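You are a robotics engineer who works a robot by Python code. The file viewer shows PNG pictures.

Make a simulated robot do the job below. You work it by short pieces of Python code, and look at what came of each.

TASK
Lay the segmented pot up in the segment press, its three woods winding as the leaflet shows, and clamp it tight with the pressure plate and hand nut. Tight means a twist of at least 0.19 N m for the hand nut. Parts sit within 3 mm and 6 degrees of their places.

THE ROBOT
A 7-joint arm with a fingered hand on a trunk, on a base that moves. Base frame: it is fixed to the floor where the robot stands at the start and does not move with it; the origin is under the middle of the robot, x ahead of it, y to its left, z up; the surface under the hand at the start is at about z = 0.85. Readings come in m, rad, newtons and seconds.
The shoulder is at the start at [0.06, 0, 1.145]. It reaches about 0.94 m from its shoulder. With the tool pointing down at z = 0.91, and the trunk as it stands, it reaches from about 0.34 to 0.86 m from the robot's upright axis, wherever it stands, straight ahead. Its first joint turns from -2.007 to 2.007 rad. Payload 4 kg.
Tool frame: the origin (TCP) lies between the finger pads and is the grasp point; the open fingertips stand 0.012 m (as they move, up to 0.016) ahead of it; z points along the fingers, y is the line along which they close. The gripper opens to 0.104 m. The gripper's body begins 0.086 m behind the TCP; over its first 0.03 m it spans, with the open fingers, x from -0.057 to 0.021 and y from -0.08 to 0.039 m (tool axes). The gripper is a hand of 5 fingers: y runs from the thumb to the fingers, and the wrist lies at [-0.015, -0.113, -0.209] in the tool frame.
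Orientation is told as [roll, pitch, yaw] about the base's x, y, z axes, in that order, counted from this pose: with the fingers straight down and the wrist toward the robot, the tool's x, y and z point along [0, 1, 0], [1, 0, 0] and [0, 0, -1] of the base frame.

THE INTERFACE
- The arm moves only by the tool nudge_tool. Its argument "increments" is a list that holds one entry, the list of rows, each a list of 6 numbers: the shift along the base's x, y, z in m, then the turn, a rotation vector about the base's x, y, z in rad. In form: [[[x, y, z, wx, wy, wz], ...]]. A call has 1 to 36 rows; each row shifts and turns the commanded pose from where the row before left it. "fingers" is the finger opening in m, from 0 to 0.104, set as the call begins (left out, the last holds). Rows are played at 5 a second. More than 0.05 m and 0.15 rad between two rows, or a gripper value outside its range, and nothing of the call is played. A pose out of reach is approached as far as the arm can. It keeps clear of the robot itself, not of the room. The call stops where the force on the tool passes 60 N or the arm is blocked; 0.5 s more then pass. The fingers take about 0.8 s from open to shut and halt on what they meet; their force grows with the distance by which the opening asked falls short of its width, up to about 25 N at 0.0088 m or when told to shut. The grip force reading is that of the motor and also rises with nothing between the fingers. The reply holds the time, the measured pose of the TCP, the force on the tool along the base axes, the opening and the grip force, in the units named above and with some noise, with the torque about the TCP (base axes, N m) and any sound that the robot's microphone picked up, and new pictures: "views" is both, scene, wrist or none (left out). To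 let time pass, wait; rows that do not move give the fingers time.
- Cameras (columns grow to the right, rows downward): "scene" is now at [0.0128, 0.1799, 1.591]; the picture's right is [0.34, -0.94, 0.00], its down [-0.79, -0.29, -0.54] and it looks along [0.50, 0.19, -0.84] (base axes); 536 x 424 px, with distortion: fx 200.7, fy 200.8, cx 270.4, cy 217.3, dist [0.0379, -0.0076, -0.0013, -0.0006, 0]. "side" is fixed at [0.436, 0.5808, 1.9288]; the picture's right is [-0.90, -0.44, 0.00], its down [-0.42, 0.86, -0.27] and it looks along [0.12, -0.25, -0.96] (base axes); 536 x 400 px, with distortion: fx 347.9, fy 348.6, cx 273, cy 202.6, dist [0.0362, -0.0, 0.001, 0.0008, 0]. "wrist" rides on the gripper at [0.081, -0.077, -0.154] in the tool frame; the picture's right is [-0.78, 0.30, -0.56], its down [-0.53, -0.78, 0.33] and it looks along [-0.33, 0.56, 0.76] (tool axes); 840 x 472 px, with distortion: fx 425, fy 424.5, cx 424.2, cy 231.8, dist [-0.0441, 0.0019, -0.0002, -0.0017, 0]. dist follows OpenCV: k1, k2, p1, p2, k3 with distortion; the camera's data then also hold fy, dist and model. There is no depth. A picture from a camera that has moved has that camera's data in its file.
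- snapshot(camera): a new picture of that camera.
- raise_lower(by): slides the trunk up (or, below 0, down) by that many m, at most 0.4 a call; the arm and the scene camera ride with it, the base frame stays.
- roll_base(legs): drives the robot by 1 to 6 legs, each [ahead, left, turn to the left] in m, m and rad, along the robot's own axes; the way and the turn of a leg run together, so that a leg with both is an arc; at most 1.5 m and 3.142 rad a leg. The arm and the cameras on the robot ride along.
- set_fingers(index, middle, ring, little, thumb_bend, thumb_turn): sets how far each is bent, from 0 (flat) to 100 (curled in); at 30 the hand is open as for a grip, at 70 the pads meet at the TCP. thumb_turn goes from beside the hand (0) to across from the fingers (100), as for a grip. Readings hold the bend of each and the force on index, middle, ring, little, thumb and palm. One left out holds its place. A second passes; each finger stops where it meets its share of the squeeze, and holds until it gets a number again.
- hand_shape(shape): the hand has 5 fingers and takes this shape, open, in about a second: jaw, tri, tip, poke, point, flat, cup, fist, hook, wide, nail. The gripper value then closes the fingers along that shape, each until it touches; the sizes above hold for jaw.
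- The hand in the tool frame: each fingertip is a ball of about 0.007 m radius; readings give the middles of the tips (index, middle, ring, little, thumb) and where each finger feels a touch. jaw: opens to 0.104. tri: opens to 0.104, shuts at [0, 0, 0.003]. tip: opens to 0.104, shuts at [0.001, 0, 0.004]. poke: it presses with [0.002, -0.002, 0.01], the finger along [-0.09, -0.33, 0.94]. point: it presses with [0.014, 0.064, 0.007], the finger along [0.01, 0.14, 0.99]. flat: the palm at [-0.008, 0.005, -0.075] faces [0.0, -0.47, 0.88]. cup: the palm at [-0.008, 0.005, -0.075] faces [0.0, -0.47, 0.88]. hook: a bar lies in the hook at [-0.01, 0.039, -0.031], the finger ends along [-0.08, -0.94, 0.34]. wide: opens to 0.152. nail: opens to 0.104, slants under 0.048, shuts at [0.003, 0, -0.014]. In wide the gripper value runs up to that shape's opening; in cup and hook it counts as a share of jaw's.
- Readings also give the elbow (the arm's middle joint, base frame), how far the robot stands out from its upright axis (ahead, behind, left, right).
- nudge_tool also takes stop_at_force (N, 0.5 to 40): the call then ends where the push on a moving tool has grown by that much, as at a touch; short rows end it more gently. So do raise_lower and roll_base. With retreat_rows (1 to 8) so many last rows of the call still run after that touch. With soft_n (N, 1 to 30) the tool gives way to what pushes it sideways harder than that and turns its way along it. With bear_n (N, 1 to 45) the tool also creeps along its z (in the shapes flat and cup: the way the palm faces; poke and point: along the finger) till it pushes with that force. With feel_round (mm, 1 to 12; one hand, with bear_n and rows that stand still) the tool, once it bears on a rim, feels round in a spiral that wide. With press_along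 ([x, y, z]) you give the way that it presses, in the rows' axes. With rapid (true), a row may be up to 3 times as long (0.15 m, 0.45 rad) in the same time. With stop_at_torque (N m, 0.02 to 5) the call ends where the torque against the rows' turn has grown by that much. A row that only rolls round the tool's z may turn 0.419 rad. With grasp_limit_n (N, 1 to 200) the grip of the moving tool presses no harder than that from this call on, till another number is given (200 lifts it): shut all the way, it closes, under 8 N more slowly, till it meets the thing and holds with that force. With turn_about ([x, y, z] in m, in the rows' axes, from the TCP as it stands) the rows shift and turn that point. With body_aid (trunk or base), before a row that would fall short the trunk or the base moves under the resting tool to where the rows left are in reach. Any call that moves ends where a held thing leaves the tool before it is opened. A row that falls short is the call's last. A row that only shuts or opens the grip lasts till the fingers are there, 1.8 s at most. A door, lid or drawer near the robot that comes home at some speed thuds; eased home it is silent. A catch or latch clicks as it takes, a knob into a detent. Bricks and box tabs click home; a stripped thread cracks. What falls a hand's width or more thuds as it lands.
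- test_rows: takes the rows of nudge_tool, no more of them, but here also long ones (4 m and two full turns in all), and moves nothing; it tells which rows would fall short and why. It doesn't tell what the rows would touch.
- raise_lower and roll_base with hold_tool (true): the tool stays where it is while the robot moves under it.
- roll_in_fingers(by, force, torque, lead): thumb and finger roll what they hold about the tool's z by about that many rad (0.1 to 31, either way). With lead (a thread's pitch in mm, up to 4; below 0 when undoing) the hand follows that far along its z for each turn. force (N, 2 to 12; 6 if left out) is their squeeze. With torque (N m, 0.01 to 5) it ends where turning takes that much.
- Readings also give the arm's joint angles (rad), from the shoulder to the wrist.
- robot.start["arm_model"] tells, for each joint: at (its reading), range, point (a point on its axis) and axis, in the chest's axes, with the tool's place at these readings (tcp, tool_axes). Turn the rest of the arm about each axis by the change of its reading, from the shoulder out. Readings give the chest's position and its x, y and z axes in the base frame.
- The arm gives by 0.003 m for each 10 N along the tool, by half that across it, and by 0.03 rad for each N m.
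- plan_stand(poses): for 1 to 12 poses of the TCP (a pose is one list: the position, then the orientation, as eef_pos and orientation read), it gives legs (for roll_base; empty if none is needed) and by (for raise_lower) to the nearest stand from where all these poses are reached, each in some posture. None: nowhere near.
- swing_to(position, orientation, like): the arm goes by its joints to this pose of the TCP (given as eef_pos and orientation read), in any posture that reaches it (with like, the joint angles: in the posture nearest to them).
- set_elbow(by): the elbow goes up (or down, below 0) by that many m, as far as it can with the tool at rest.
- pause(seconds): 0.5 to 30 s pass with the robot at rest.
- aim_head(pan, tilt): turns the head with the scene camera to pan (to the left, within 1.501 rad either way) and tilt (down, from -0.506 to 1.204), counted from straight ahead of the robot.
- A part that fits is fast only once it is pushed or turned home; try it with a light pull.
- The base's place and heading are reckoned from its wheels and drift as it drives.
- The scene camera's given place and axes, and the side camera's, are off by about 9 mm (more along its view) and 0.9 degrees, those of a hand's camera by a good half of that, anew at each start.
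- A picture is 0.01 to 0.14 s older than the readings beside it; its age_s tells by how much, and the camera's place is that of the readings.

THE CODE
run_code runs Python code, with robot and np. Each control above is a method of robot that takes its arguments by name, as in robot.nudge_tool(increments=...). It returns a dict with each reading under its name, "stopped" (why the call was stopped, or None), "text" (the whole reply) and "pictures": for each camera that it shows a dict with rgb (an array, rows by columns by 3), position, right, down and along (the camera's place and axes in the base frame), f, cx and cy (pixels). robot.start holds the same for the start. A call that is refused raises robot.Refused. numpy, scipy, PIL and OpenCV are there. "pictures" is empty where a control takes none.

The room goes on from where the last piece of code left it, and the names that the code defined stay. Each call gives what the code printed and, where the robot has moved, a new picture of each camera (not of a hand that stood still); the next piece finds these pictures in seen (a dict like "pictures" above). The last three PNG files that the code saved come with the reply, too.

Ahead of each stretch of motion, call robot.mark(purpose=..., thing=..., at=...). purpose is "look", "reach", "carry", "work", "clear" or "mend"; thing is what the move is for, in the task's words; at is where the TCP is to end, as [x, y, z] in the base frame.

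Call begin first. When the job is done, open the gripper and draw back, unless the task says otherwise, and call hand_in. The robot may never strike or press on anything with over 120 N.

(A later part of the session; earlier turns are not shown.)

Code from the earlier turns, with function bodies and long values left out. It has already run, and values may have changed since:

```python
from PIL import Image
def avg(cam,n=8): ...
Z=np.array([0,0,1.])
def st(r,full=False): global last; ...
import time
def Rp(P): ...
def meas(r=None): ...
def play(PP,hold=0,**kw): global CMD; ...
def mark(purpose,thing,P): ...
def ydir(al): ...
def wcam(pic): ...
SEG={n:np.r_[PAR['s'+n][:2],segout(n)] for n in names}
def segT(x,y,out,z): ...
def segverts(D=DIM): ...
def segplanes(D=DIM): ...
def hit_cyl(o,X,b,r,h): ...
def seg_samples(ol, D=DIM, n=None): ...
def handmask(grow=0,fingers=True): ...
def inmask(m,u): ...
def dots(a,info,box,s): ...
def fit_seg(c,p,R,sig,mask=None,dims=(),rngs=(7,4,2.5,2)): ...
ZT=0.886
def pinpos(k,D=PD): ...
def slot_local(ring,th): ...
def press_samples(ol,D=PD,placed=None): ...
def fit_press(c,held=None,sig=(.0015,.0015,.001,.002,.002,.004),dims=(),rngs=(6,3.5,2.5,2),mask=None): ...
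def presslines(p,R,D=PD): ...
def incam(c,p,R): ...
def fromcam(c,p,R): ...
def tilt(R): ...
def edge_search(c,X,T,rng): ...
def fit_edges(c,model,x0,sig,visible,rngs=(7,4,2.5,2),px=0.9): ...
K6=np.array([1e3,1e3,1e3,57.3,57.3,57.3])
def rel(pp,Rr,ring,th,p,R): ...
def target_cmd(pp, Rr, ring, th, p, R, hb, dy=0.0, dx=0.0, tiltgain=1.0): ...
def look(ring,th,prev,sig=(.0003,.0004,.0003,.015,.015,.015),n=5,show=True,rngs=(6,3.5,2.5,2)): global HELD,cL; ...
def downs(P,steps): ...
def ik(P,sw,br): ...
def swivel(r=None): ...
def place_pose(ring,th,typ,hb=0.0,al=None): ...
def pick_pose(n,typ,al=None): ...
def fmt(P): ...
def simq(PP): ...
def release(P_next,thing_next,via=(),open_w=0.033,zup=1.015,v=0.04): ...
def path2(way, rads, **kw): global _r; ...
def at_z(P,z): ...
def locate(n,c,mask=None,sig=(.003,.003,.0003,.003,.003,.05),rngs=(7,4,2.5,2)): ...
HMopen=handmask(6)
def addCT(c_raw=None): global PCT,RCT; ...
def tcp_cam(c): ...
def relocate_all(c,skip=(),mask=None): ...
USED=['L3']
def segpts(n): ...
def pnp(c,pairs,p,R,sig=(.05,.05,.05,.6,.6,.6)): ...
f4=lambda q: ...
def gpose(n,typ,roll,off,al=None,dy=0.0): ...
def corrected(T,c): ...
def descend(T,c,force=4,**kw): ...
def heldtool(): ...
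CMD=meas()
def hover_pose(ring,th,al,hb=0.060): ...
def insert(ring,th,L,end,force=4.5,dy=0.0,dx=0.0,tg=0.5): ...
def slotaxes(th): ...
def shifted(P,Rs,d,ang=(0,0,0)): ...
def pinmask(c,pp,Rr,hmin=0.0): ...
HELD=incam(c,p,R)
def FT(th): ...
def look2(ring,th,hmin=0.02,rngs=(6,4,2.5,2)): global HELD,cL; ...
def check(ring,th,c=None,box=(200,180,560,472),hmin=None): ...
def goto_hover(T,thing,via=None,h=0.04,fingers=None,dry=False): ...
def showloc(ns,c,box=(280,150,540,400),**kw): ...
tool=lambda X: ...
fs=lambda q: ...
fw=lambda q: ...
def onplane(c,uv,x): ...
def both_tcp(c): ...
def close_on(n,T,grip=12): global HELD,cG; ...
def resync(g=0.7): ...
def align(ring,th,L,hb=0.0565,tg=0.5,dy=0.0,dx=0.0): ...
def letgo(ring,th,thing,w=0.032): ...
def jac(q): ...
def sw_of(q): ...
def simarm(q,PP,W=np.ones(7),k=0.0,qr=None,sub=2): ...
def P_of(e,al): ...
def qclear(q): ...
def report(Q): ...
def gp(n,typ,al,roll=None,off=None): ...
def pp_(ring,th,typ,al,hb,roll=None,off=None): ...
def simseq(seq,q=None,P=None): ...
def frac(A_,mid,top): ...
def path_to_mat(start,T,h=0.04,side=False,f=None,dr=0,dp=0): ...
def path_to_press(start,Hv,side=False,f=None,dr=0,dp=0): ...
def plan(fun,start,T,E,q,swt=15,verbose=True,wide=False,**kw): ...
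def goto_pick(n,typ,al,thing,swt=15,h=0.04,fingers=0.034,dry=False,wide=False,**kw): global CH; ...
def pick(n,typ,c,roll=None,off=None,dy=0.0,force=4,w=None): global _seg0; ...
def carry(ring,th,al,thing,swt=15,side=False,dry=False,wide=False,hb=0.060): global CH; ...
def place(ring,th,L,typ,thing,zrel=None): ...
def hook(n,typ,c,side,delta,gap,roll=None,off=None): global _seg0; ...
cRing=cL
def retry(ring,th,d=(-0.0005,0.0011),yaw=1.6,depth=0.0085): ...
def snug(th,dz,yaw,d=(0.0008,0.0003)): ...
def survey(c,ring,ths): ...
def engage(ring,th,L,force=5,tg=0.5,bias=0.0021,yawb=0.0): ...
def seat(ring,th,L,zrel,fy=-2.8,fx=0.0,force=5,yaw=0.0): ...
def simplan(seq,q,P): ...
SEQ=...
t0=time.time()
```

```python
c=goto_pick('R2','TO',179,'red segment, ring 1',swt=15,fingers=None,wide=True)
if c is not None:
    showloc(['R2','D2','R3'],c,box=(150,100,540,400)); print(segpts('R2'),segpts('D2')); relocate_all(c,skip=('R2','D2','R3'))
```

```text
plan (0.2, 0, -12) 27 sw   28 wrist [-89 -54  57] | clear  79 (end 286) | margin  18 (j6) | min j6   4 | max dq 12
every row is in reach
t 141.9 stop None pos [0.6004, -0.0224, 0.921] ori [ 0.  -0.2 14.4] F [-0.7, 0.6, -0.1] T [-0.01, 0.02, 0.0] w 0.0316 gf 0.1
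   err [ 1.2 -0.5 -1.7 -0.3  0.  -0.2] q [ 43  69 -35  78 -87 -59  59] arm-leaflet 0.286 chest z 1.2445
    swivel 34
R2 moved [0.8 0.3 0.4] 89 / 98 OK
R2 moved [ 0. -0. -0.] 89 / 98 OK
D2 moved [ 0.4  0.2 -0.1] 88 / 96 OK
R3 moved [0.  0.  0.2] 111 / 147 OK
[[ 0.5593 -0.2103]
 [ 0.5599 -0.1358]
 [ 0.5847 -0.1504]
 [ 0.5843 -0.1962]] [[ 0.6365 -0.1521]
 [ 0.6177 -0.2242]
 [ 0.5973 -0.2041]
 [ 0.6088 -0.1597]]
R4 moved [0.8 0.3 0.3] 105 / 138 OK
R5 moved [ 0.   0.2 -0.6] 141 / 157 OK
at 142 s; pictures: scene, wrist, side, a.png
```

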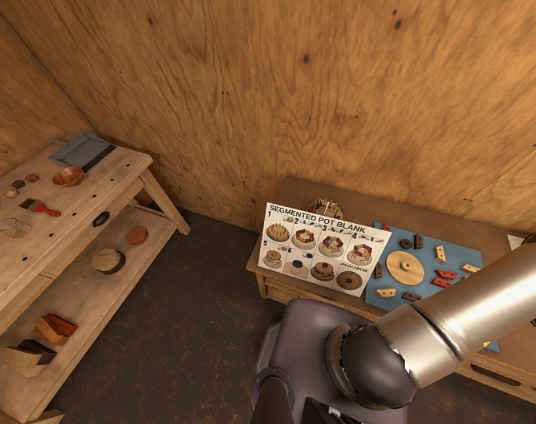

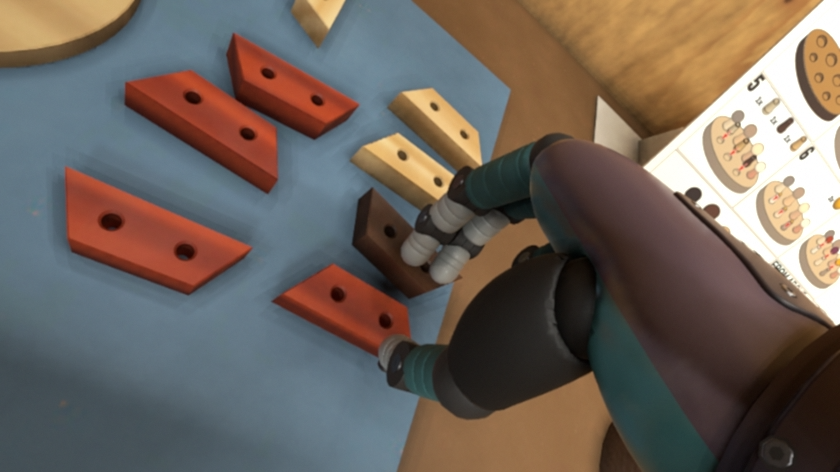

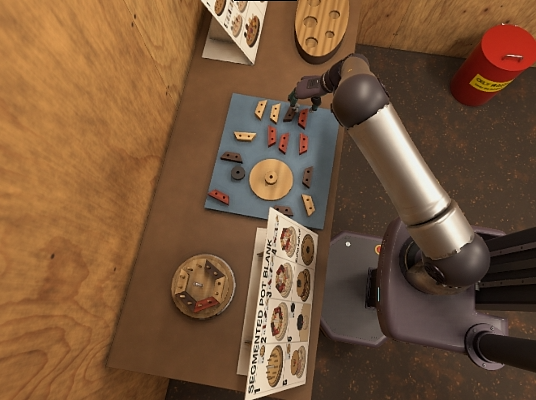

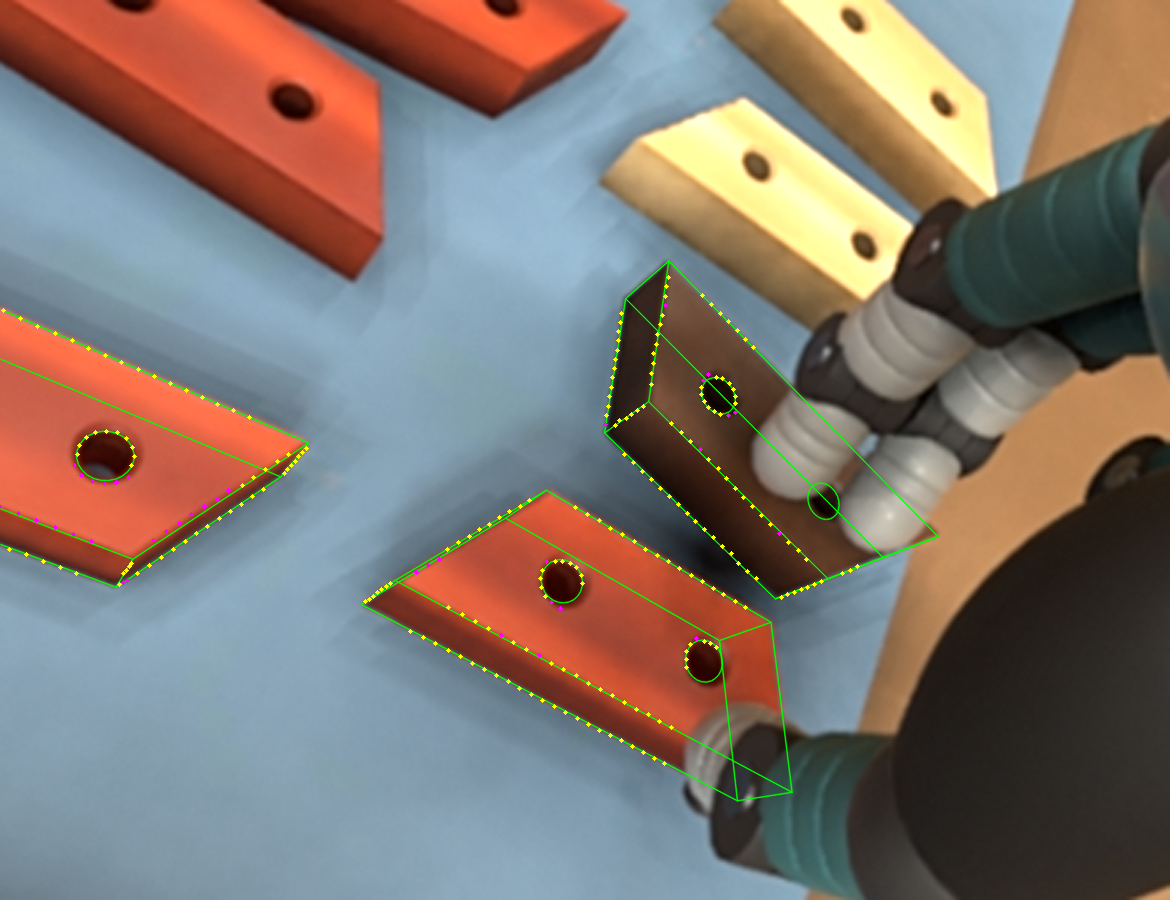

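```python
import inspect
s=inspect.getsource(hook); print(s[:400])
Image.fromarray(c['rgb'].astype(np.uint8)).save('a.png')
```

```text
    s=min(0.007,gap*0.47); h=max(np.sqrt(
at 142 s; pictures: a.png
```

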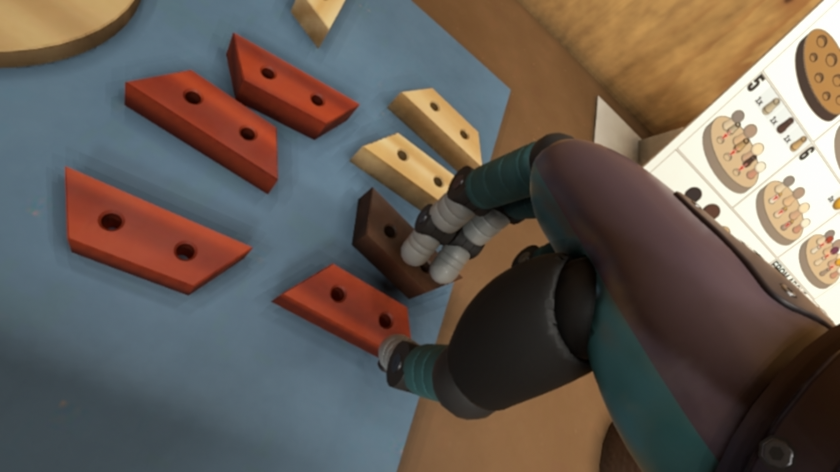

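```python
mark('reach','red segment, ring 1',gp('R2','TO',179))
ok=hook('R2','TO',c,+1,0.013,0.016); print(ok)
```

```text
t 144.8 stop stopped in row 11: the force on the tool changed by as much as was asked; the commanded pose now lies on the row's line, as far along as the tool got pos [0.5896, -0.0259, 0.8883] ori [ 0.1 -0.3 15.1] F [-1.2, 0.3, 1.5] T [-0.01, -0.09, 0.01] w 0.0311 gf 0.0
t: 144.8
   err [ 7.  -1.5  4.2  0.  -0.1 -0.3] q [ 45  73 -34  78 -85 -58  55] arm-leaflet 0.279 chest z 1.2445
    [0.0, 2.0, 0.1, 0.0, 0.0, 0.0] [None, [-0.0098, 0.0379, 0.0011], None, None, None]
R2 moved [ 2.1  0.5 -0.9] 81 / 92 OK
False
at 145 s; pictures: scene, wrist, side, a.png
```

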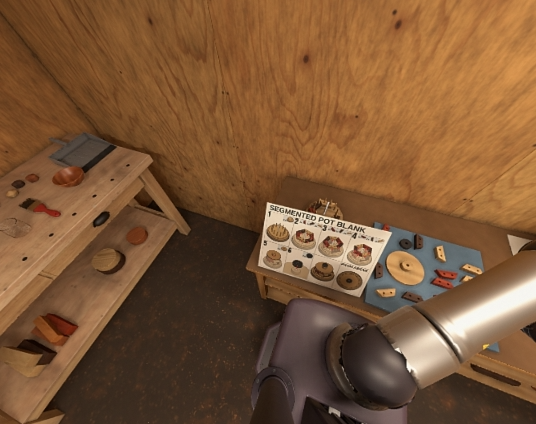

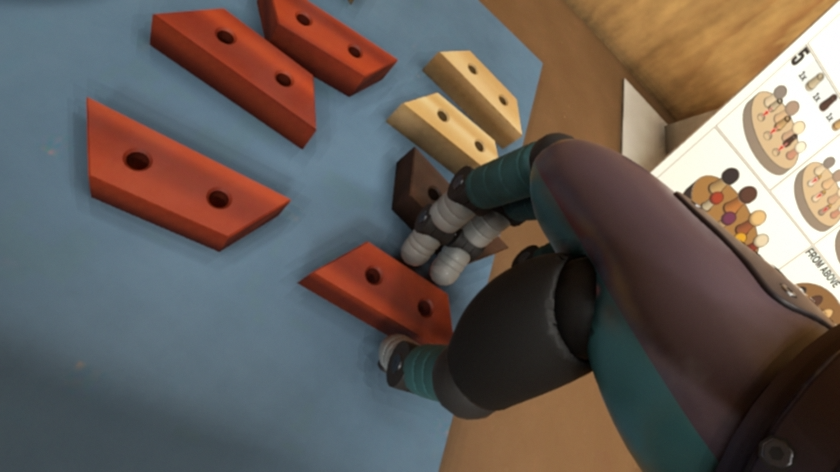

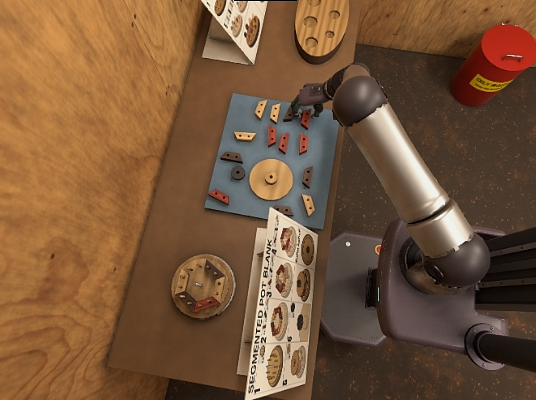

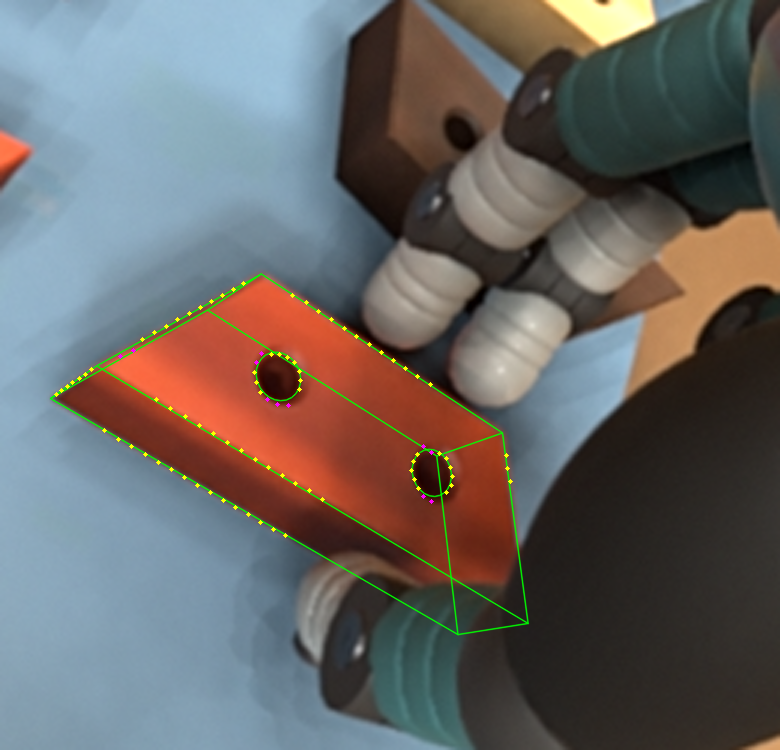

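```python
c=wcam(avg('wrist',5)); showloc(['R2','D2'],c,box=(280,120,560,400))
m=tcp_cam(c); print(m, meas(), CMD)
Rt=Rp(m)
for n in ['R2','D2']:
    p,R=segT(*SEG[n],ZT); Vs=(p+segverts()@R.T-m[:3])@Rt
    print(n,np.round(Vs*1e3,1))
print(np.round(np.array(last['fingertips'])*1e3,1))
```

```text
R2 moved [ 0. -0.  0.] 79 / 91 OK
D2 moved [-0.1 -0.4 -0.2] 36 / 41 OK
[  0.5886  -0.0253   0.8885 179.4276   0.0447  -0.1889] [  0.5896  -0.0259   0.8883 179.5694  -0.1146  -0.2865] [  0.5896  -0.0259   0.8883 179.5694  -0.1146  -0.2865]
R2 [[-28.5 -12.3   2.4]
 [ 45.9 -11.3   2.4]
 [ 31.3  13.4   2.5]
 [-14.5  12.8   2.5]]
D2 [[ 29.8  75.7   2.7]
 [-42.3  57.4   2.7]
 [-22.3  36.8   2.6]
 [ 22.1  48.1   2.6]]
[[  8.5  22.7   4.2]
 [ -8.4  22.5   3.9]
 [-25.2  -7.1 -56.7]
 [-35.8  -9.2 -61.1]
 [  0.  -24.2   3.5]]
at 145 s; pictures: a.png
```

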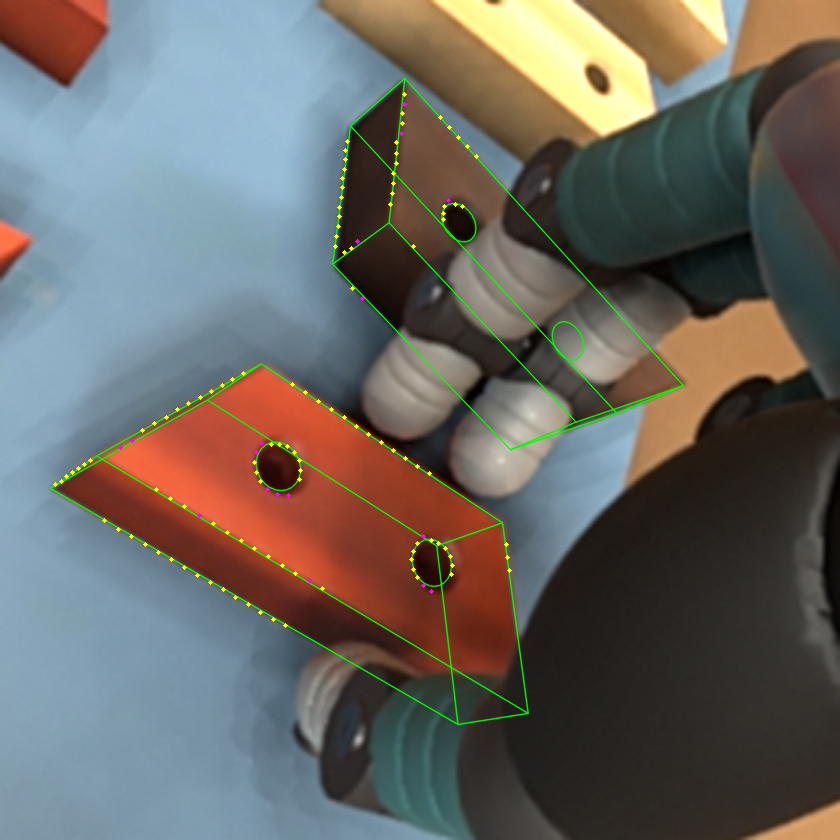

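```python
y=ydir(CMD[3]); T0=CMD.copy(); PP=[T0]
for dy,z in [(0.003,0.8882),(0.0055,0.8868),(0.0078,0.885),(0.0095,0.8827)]:
    P=T0.copy(); P[:3]-=y*dy; P[2]=z; PP.append(P)
mark('reach','red segment, ring 1',PP[-1])
r=play(np.array(PP),stop_at_force=5); print(r['finger forces'],r.get('touch'))
SEG['R2'][:2]-=(y*0.0068)[:2]
c=wcam(avg('wrist',4)); ok=showloc(['R2'],c,rngs=(10,6,3,2))[0]
if ok and not r['stopped']:
    _seg0=SEG['R2'].copy(); T=gpose('R2','TO',0,-0.008,dy=-0.0015); print('turn',T[3]-CMD[3])
    ok=close_on('R2',T); print(ok)
    if ok: USED.append('R2')
```

```text
t 146.6 stop None pos [0.579, -0.0251, 0.8818] ori [ 0.1 -0.2 15. ] F [-0.3, -0.3, -0.1] T [-0.01, 0.0, -0.02] w 0.0318 gf 0.1
   err [-1.4  3.3 -0.9 -0.1  0.1  0.1] q [ 46  73 -34  78 -85 -58  54] arm-leaflet 0.282 chest z 1.2445
[0.1, 0.1, 0.0, 0.0, 0.0, 0.1] None
R2 moved [1.7 0.9 0.7] 73 / 80 OK
turn -0.19309916234794855
R2 moved [0. 0. 0.] 74 / 81 OK
   off target [4.2 0.4 0.7]
t 147.7 stop None pos [0.5829, -0.0259, 0.8812] ori [ 0.1 -0.2 15. ] F [-0.8, 0.3, 0.2] T [0.0, -0.03, -0.01] w 0.0211 gf 12.2
   err [-1.7  2.5 -1.5 -0.1  0.1  0.1] q [ 45  74 -34  78 -85 -58  54] arm-leaflet 0.282 chest z 1.2445
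    [4.3, 5.8, 0.1, 0.1, 10.2, 0.1]
   in hand [ 0.6  0.2  1.1  0.5  0.1 -1.4] 76 / 102 (array([ 8.3,  1.9, -5.4]), array([-179.3,   -0.2,    1.4]))
True
at 148 s; pictures: scene, wrist, side, a.png
```

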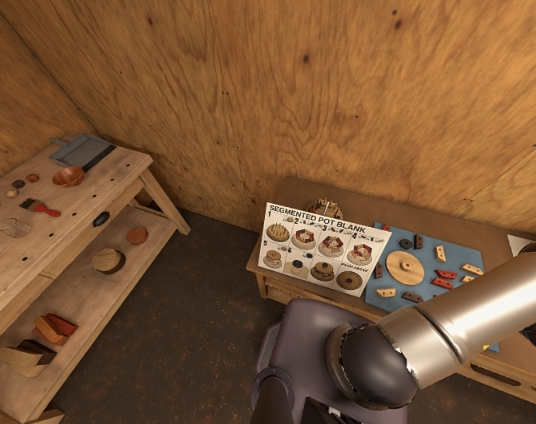

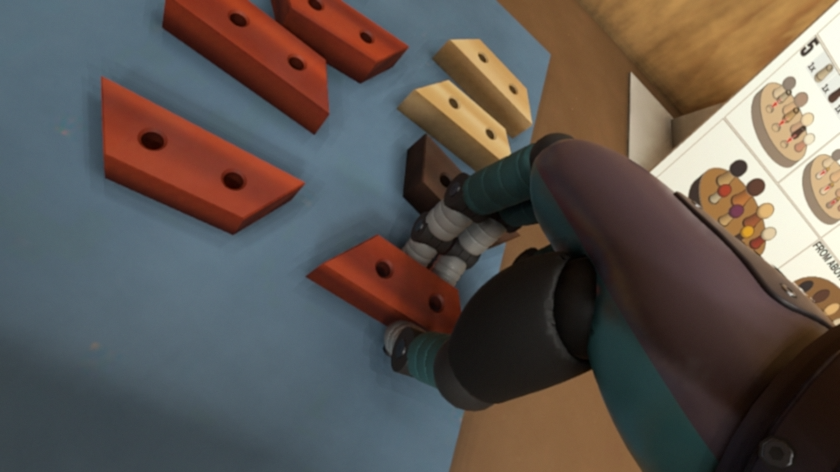

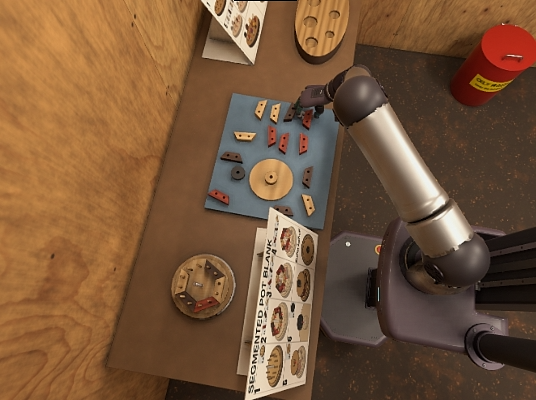

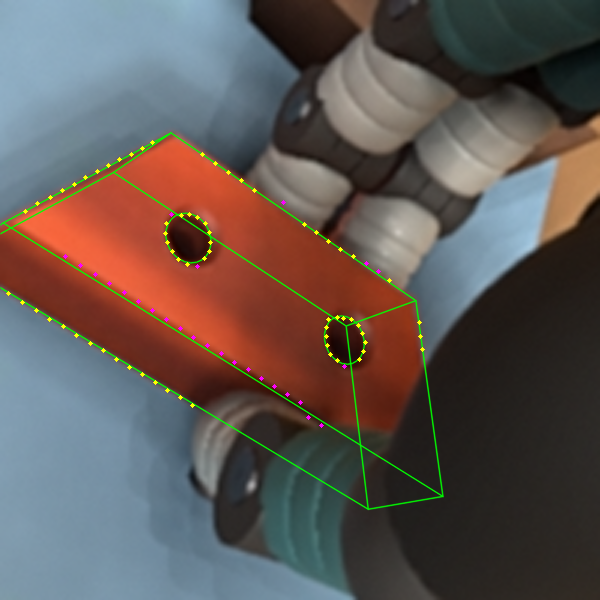

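```python
THING='red segment, ring 1'
L=carry(1,300,300,THING)
```

```text
plan (None, 0, 0) 24 sw   20 wrist [-128  -88   44] | clear  96 (end  96) | margin  21 (j6) | min j6  58 | max dq  7
every row is in reach
t 153.6 stop None pos [0.6824, 0.5828, 0.9598] ori [  0.1  -0.5 136.8] F [0.0, 0.6, -0.7] T [0.01, 0.01, -0.01] w 0.0199 gf 11.8
   err [ 0.8 -0.7 -0.  -0.   0.   0.2] q [  -8   78  -23   41 -127  -91   44] arm-leaflet 0.133 chest z 1.2454
    [5.1, 5.7, 0.1, 0.1, 10.8, 0.0] swivel 22
held [-0.9  0.5 -0.3  1.6 -0.9  1.4] 88 / 101 | press [-0.61 -0.99  1.34  0.02  0.14  0.06] 248 / 358 | off [-1.44  3.13 58.87] ang [ 1.85 -0.7   1.4 ]
    (array([ 7.4,  1.6, -5.1]), array([-177.7,    0.8,    0. ]))
at 154 s; pictures: scene, wrist, side, a.png
```

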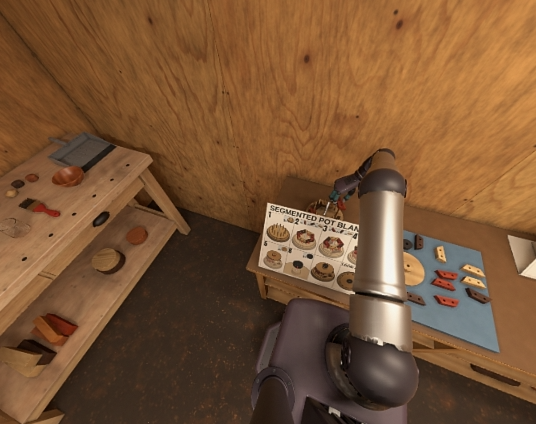

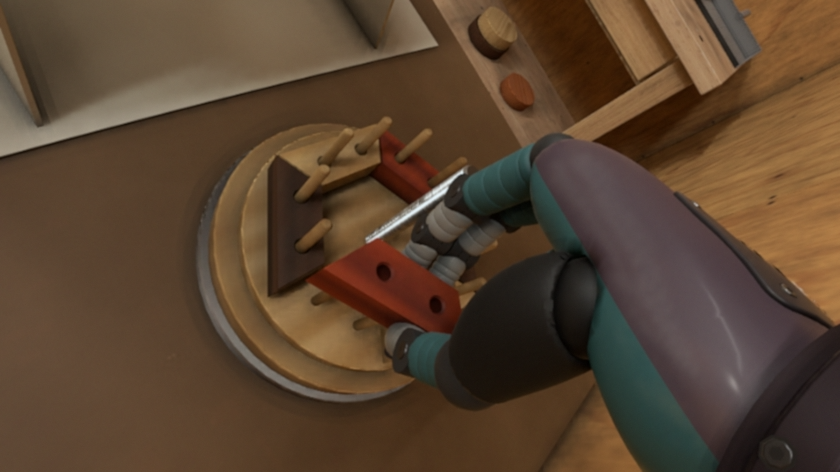

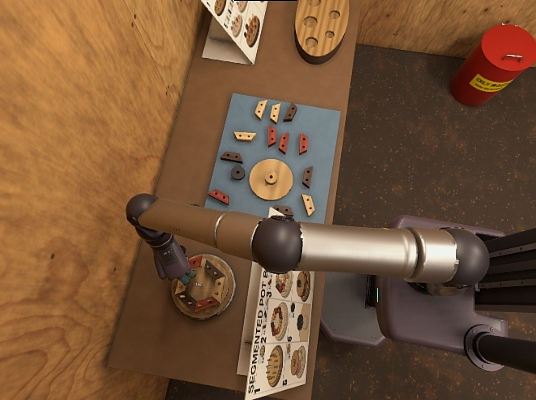

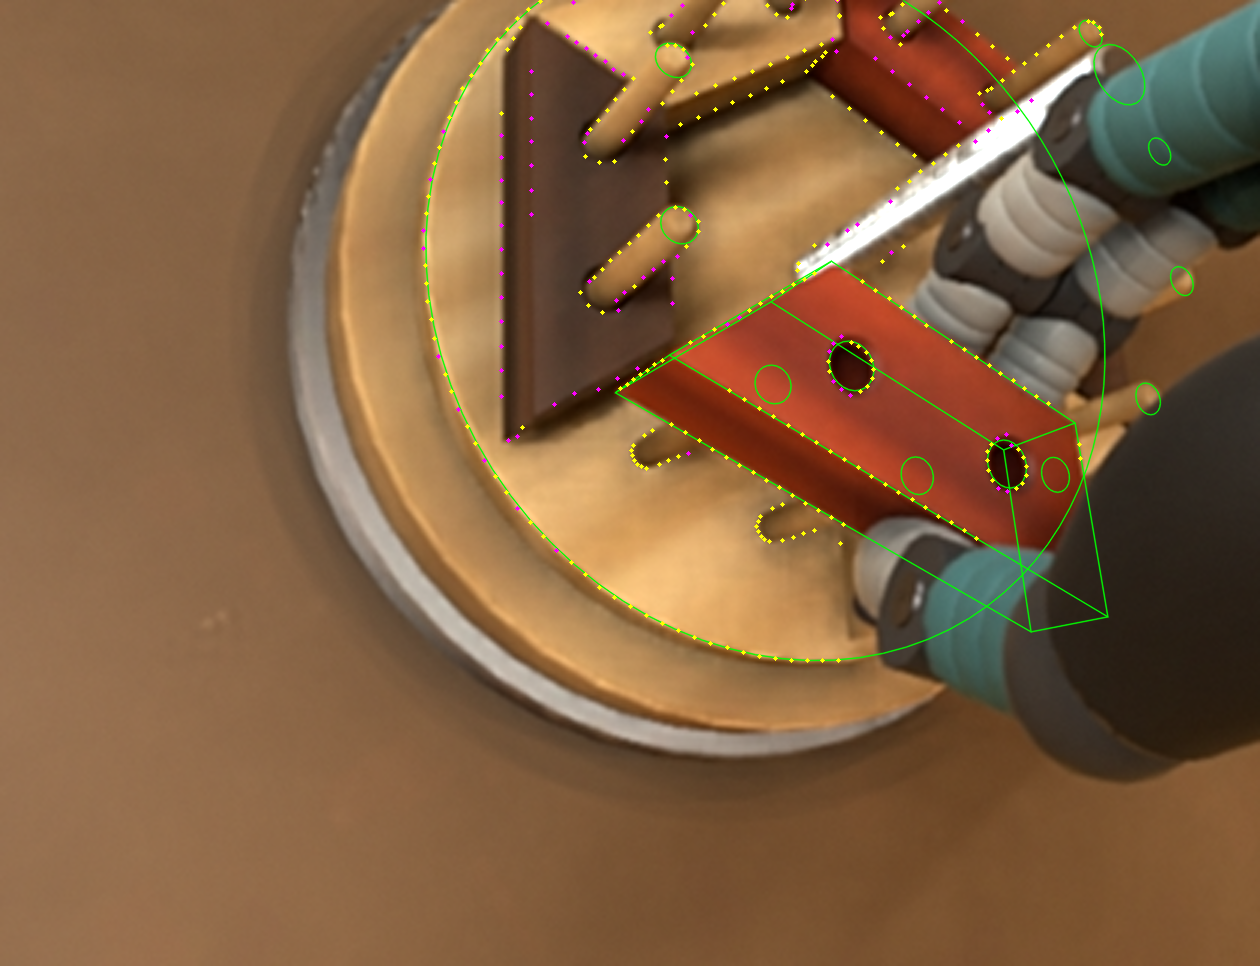

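```python
L,ok=place(1,300,L,'TO',THING); print(ok)
```

```text
corr [-3.   0.9 -2.3 -1.4  0.4 -0.9]
t 154.4 stop None pos [0.6784, 0.5844, 0.9578] ori [  0.2  -1.3 135.4] F [1.1, 0.7, 0.0] T [-0.02, -0.04, 0.02] w 0.0197 gf 11.8
   err [-0.2  0.   0.3  0.  -0.4  0.3] q [  -8   77  -23   43 -126  -90   44] arm-leaflet 0.132 chest z 1.2454
held [-0.1  0.3 -0.1 -0.7 -0.3 -0.1] 90 / 102 | press [-0.04 -1.3  -0.36  0.02  0.07 -0.  ] 252 / 359 | off [ 0.09 -0.29 55.68] ang [ 0.44 -1.06 -0.05]
   corr [ 0.4 -0.5 -0.7  0.1  0.5 -0.2]
t 157.2 stop None pos [0.6805, 0.5855, 0.9276] ori [ -0.9  -1.7 135.3] F [-4.0, 1.8, 2.0] T [-0.02, 0.0, 0.04] w 0.0196 gf 12.2
   err [ 0.2  2.9  1.2 -0.1  0.2  0.1] q [  -7   81  -20   41 -127  -87   43] arm-leaflet 0.111 chest z 1.2447
   F,T (array([ 1.2, -4. ,  1.5]), array([ 0.01, -0.01,  0.04])) [6.7, 7.6, 0.0, 0.0, 10.4, 0.1] swivel 19
held [ 0.4 -0.9  0.5  0.9 -0.2  0.1] 53 / 57 | off [-0.28  0.07 26.04] ang [ 0.83 -0.43  0.07]
   side step [ 0.4 -0.5  0. ]
t 159.1 stop None pos [0.6799, 0.5854, 0.9156] ori [ -0.8  -1.7 135.3] F [-3.3, 0.4, 1.1] T [-0.04, 0.01, 0.0] w 0.0185 gf 12.1
   err [ 0.3  2.7  1.8 -0.1  0.   0.1] q [  -6   82  -20   40 -127  -87   43] arm-leaflet 0.104 chest z 1.2446
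   F,T (array([ 2. , -2.6,  1.1]), array([ 0.02, -0.04,  0.  ])) [6.0, 7.2, 0.0, 0.0, 10.6, 0.0]
held [-0.1  0.  -0.2  0.4  0.2 -0.1] 56 / 57 | off [-0.1   0.76 14.49] ang [ 1.29 -0.28 -0.08]
t 160.4 stop None pos [0.6819, 0.5839, 0.9142] ori [ -0.8  -1.7 135.3] F [-0.2, -0.7, -0.6] T [-0.01, 0.0, -0.02] w 0.0304 gf 0.0
   err [ 2.3  1.2  0.4 -0.1  0.   0.1] q [  -6   82  -20   40 -127  -87   43] arm-leaflet 0.103 chest z 1.2453
    [0.0, 0.0, 0.0, 0.0, 0.0, 0.0] [ 0.5 -0.8  0.7]
seat [-0.35  0.47  0.84] [ 0.6  -0.02 -0.47] 53 / 61
True
at 160 s; pictures: scene, wrist, side, a.png
```

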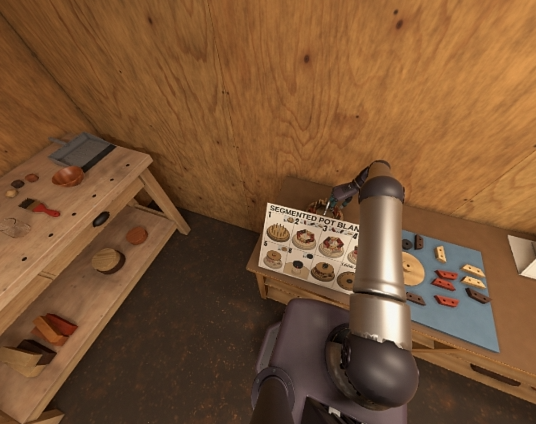

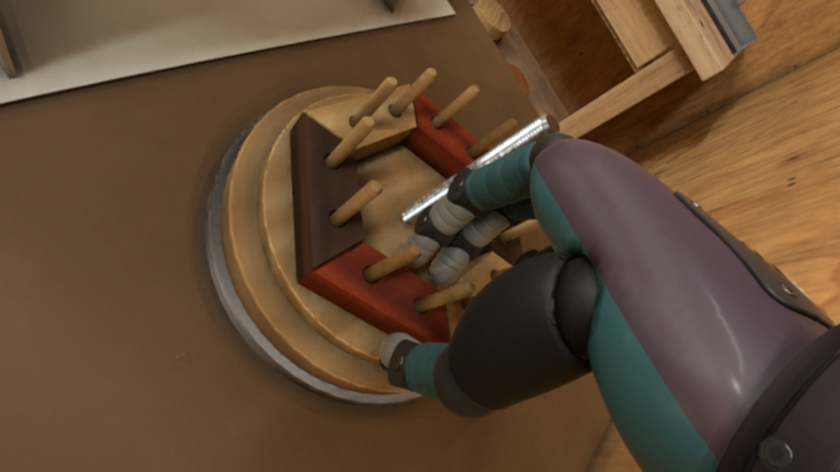

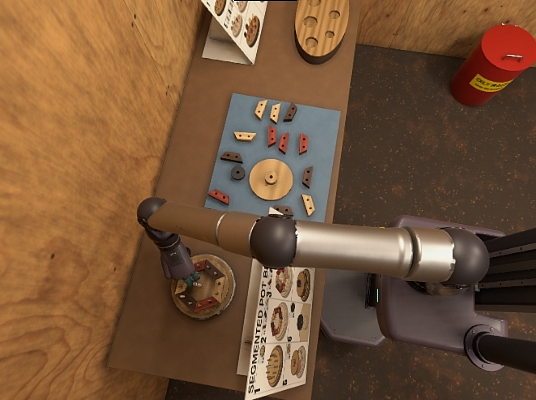

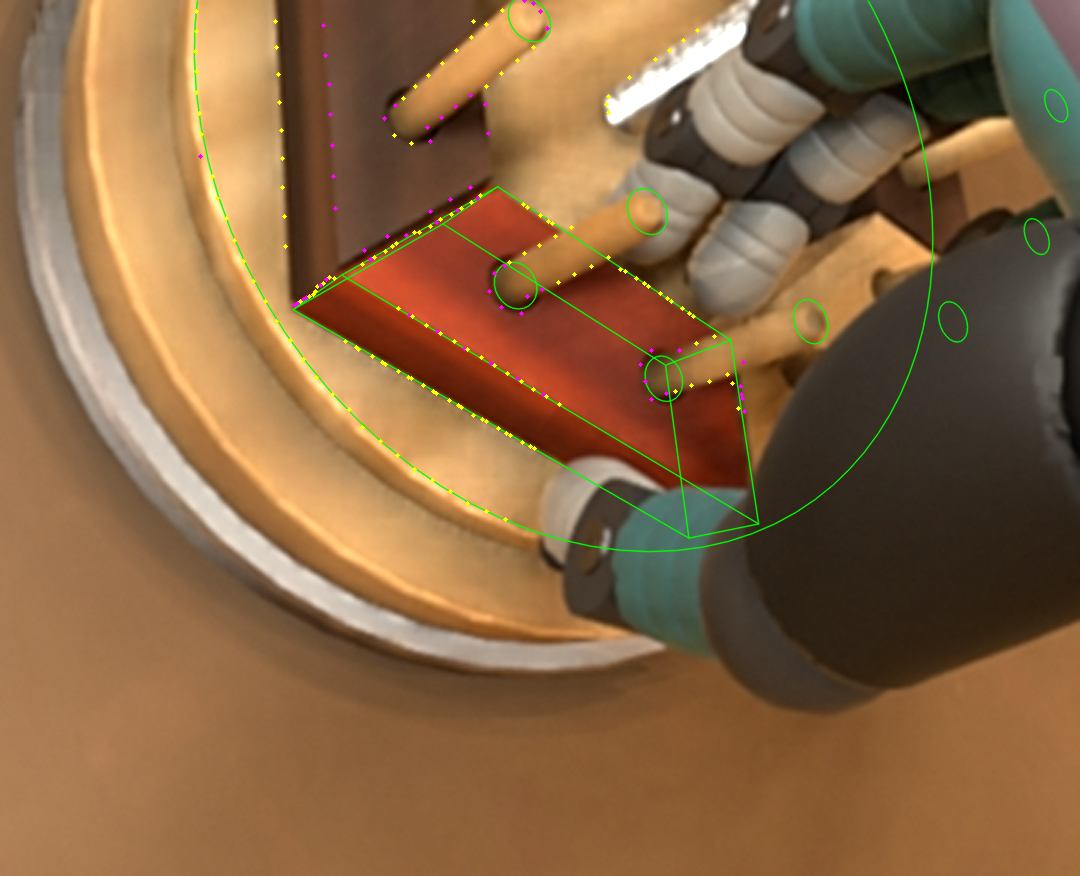

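```python
THING='dark segment, ring 2'
c=goto_pick('D6','TO',179,THING,fingers=None)
if c is not None: relocate_all(c,skip=('D6',))
```

```text
plan (None, 0, 0) 25 sw   29 wrist [-60 -56  26] | clear 103 (end 123) | margin  22 (j6) | min j6  52 | max dq  6
every row is in reach
t 166.6 stop None pos [0.4987, 0.1623, 0.9243] ori [-0.1  0.1 14.8] F [0.1, -0.3, 0.4] T [0.01, 0.02, -0.04] w 0.0304 gf 0.0
   err [-1.4 -0.6  1.6  0.   0.1  0.1] q [ 28  55 -33 121 -66 -55  30] arm-leaflet 0.229 chest z 1.2443
    swivel 28
D6 moved [0.2 0.4 0.3] 90 / 96 OK
D5 moved [ 0.1 -0.   0.1] 134 / 137 OK
L6 moved [-0.   0.6  0.1] 116 / 127 OK
at 167 s; pictures: scene, wrist, side, a.png
```

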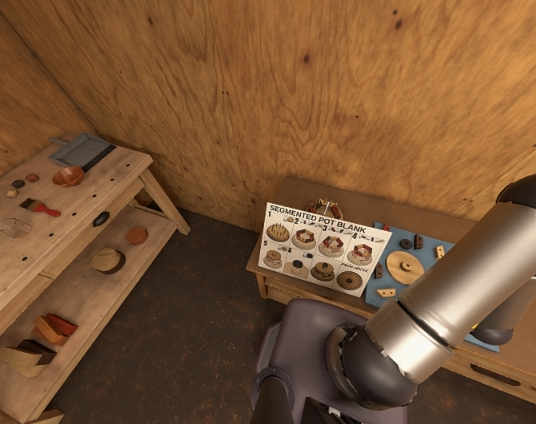

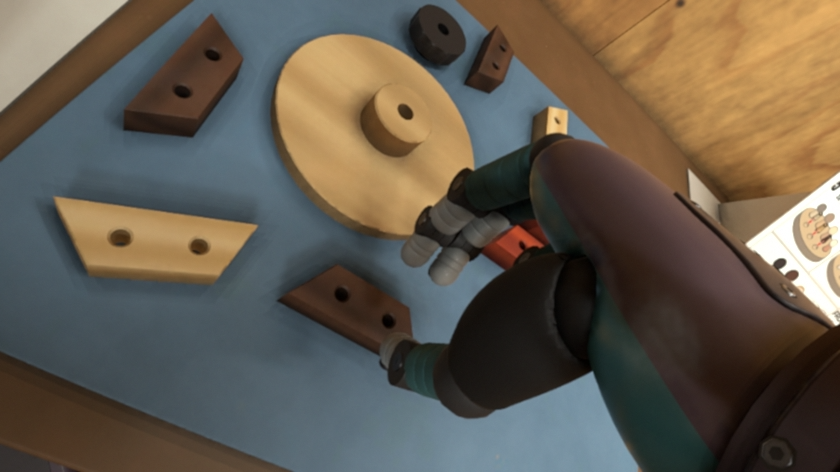

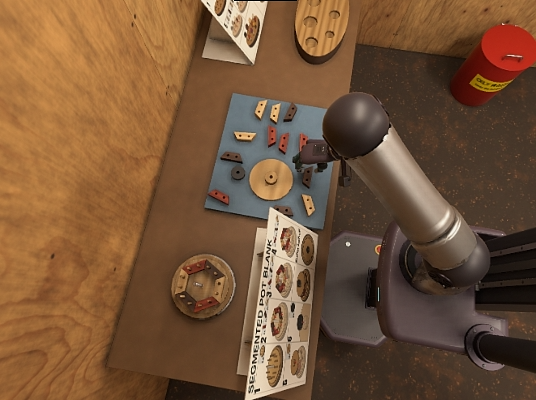

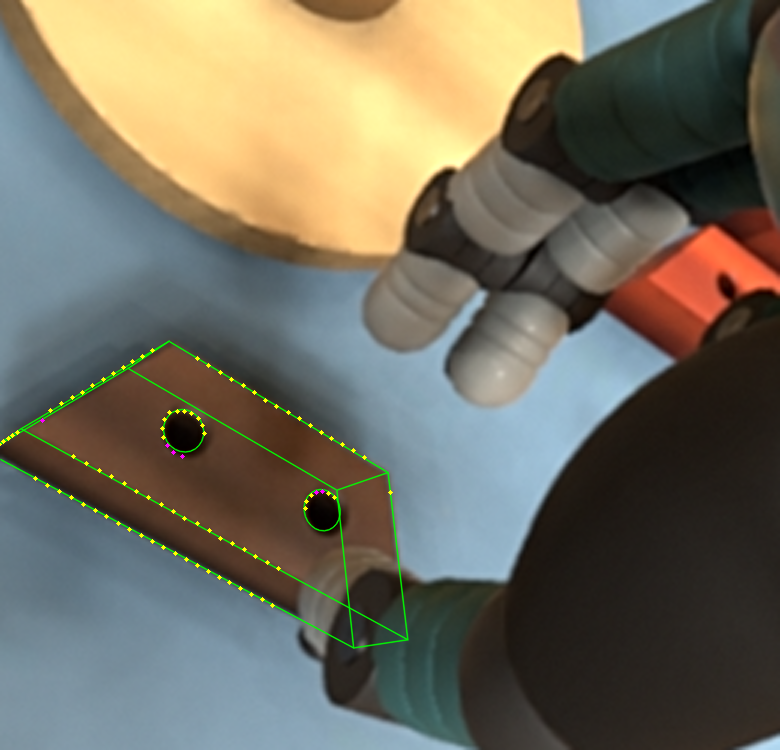

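```python
cPl1=c
ok=pick('D6','TO',c,w=0.035); print(ok)
cPl2=cG
```

```text
t 169.0 stop None pos [0.5015, 0.1633, 0.8813] ori [-0.1  0.1 14.8] F [0.7, -0.5, 0.5] T [0.01, -0.01, 0.01] w 0.0339 gf 0.1
   err [-0.4  0.5 -0.2 -0.3  0.1  0.1] q [ 29  63 -30 118 -60 -56  26] arm-leaflet 0.21 chest z 1.2443
    [0.0, 0.1, 0.0, 0.0, 0.1, 0.0]
D6 moved [ 0.6 -1.  -0.6] 56 / 78 OK
   off target [ 1.  -0.2  0.6]
t 171.0 stop None pos [0.5016, 0.1634, 0.8813] ori [-0.1  0.1 14.8] F [0.6, -0.7, -0.6] T [-0.02, 0.02, 0.0] w 0.0216 gf 12.5
   err [-0.3  0.6 -0.2 -0.3  0.1  0.1] q [ 29  63 -30 118 -60 -56  26] arm-leaflet 0.21 chest z 1.2443
    [6.0, 5.4, 0.0, 0.1, 11.3, 0.0]
   in hand [ 1.  -1.7  1.9  0.5  0.2  1.3] 69 / 103 (array([ 8.5,  2.4, -5. ]), array([-179.6,   -0.2,   -0.8]))
True
at 171 s; pictures: scene, wrist, side, a.png
```

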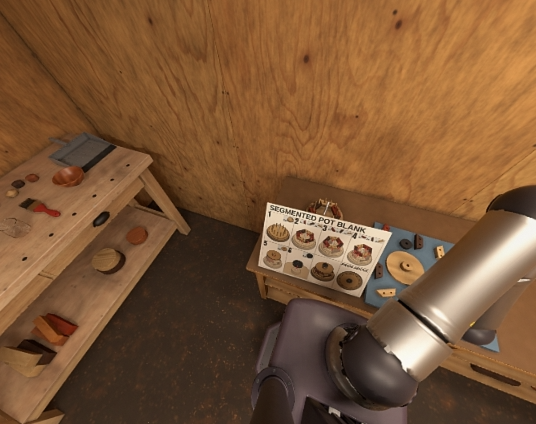

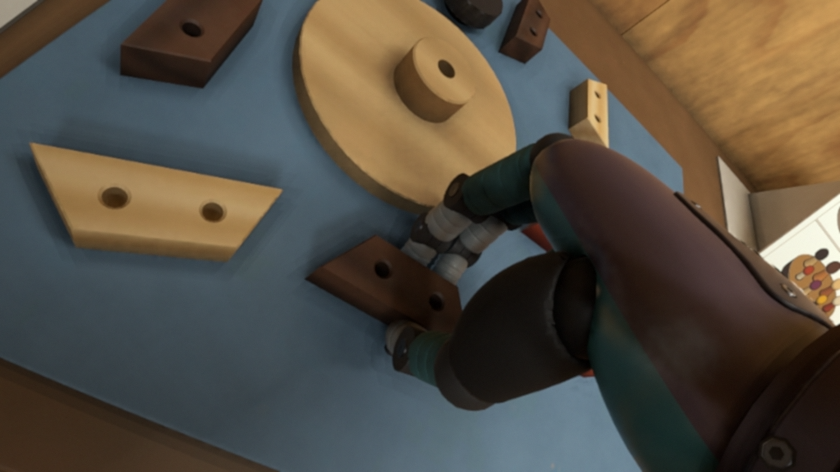

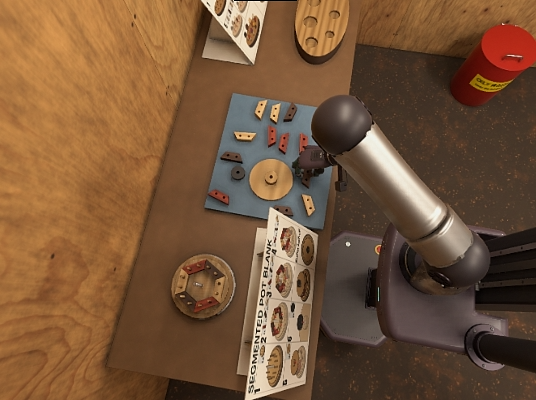

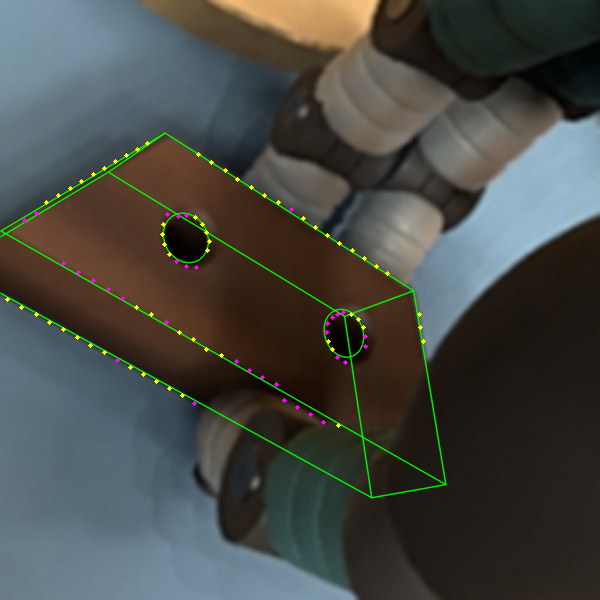

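```python
L=carry(2,270,270,THING)
```

```text
plan (None, 0, 0) 20 sw   16 wrist [-116  -64   51] | clear  70 (end  78) | margin  30 (j4) | min j6  51 | max dq  7
every row is in reach
t 175.4 stop None pos [0.6589, 0.5654, 0.9594] ori [  0.3  -0.1 104.3] F [0.3, 0.4, -0.8] T [0.02, 0.0, 0.01] w 0.0215 gf 11.7
   err [-1.2  0.5 -0.8 -0.2 -0.1  0.3] q [  -9   64  -21   71 -116  -67   52] arm-leaflet 0.128 chest z 1.2455
    [5.4, 4.7, 0.1, 0.0, 10.1, 0.0] swivel 19
held [-0.5  0.7  0.1  1.5  0.8  1. ] 87 / 102 | press [-2.09 -0.28  0.38  0.06  0.05  0.12] 243 / 372 | off [-0.54  0.84 39.2 ] ang [1.94 0.71 0.75]
    (array([ 8.1,  1.9, -5.2]), array([-178.1,   -0.9,   -1.8]))
at 175 s; pictures: scene, wrist, side, a.png
```

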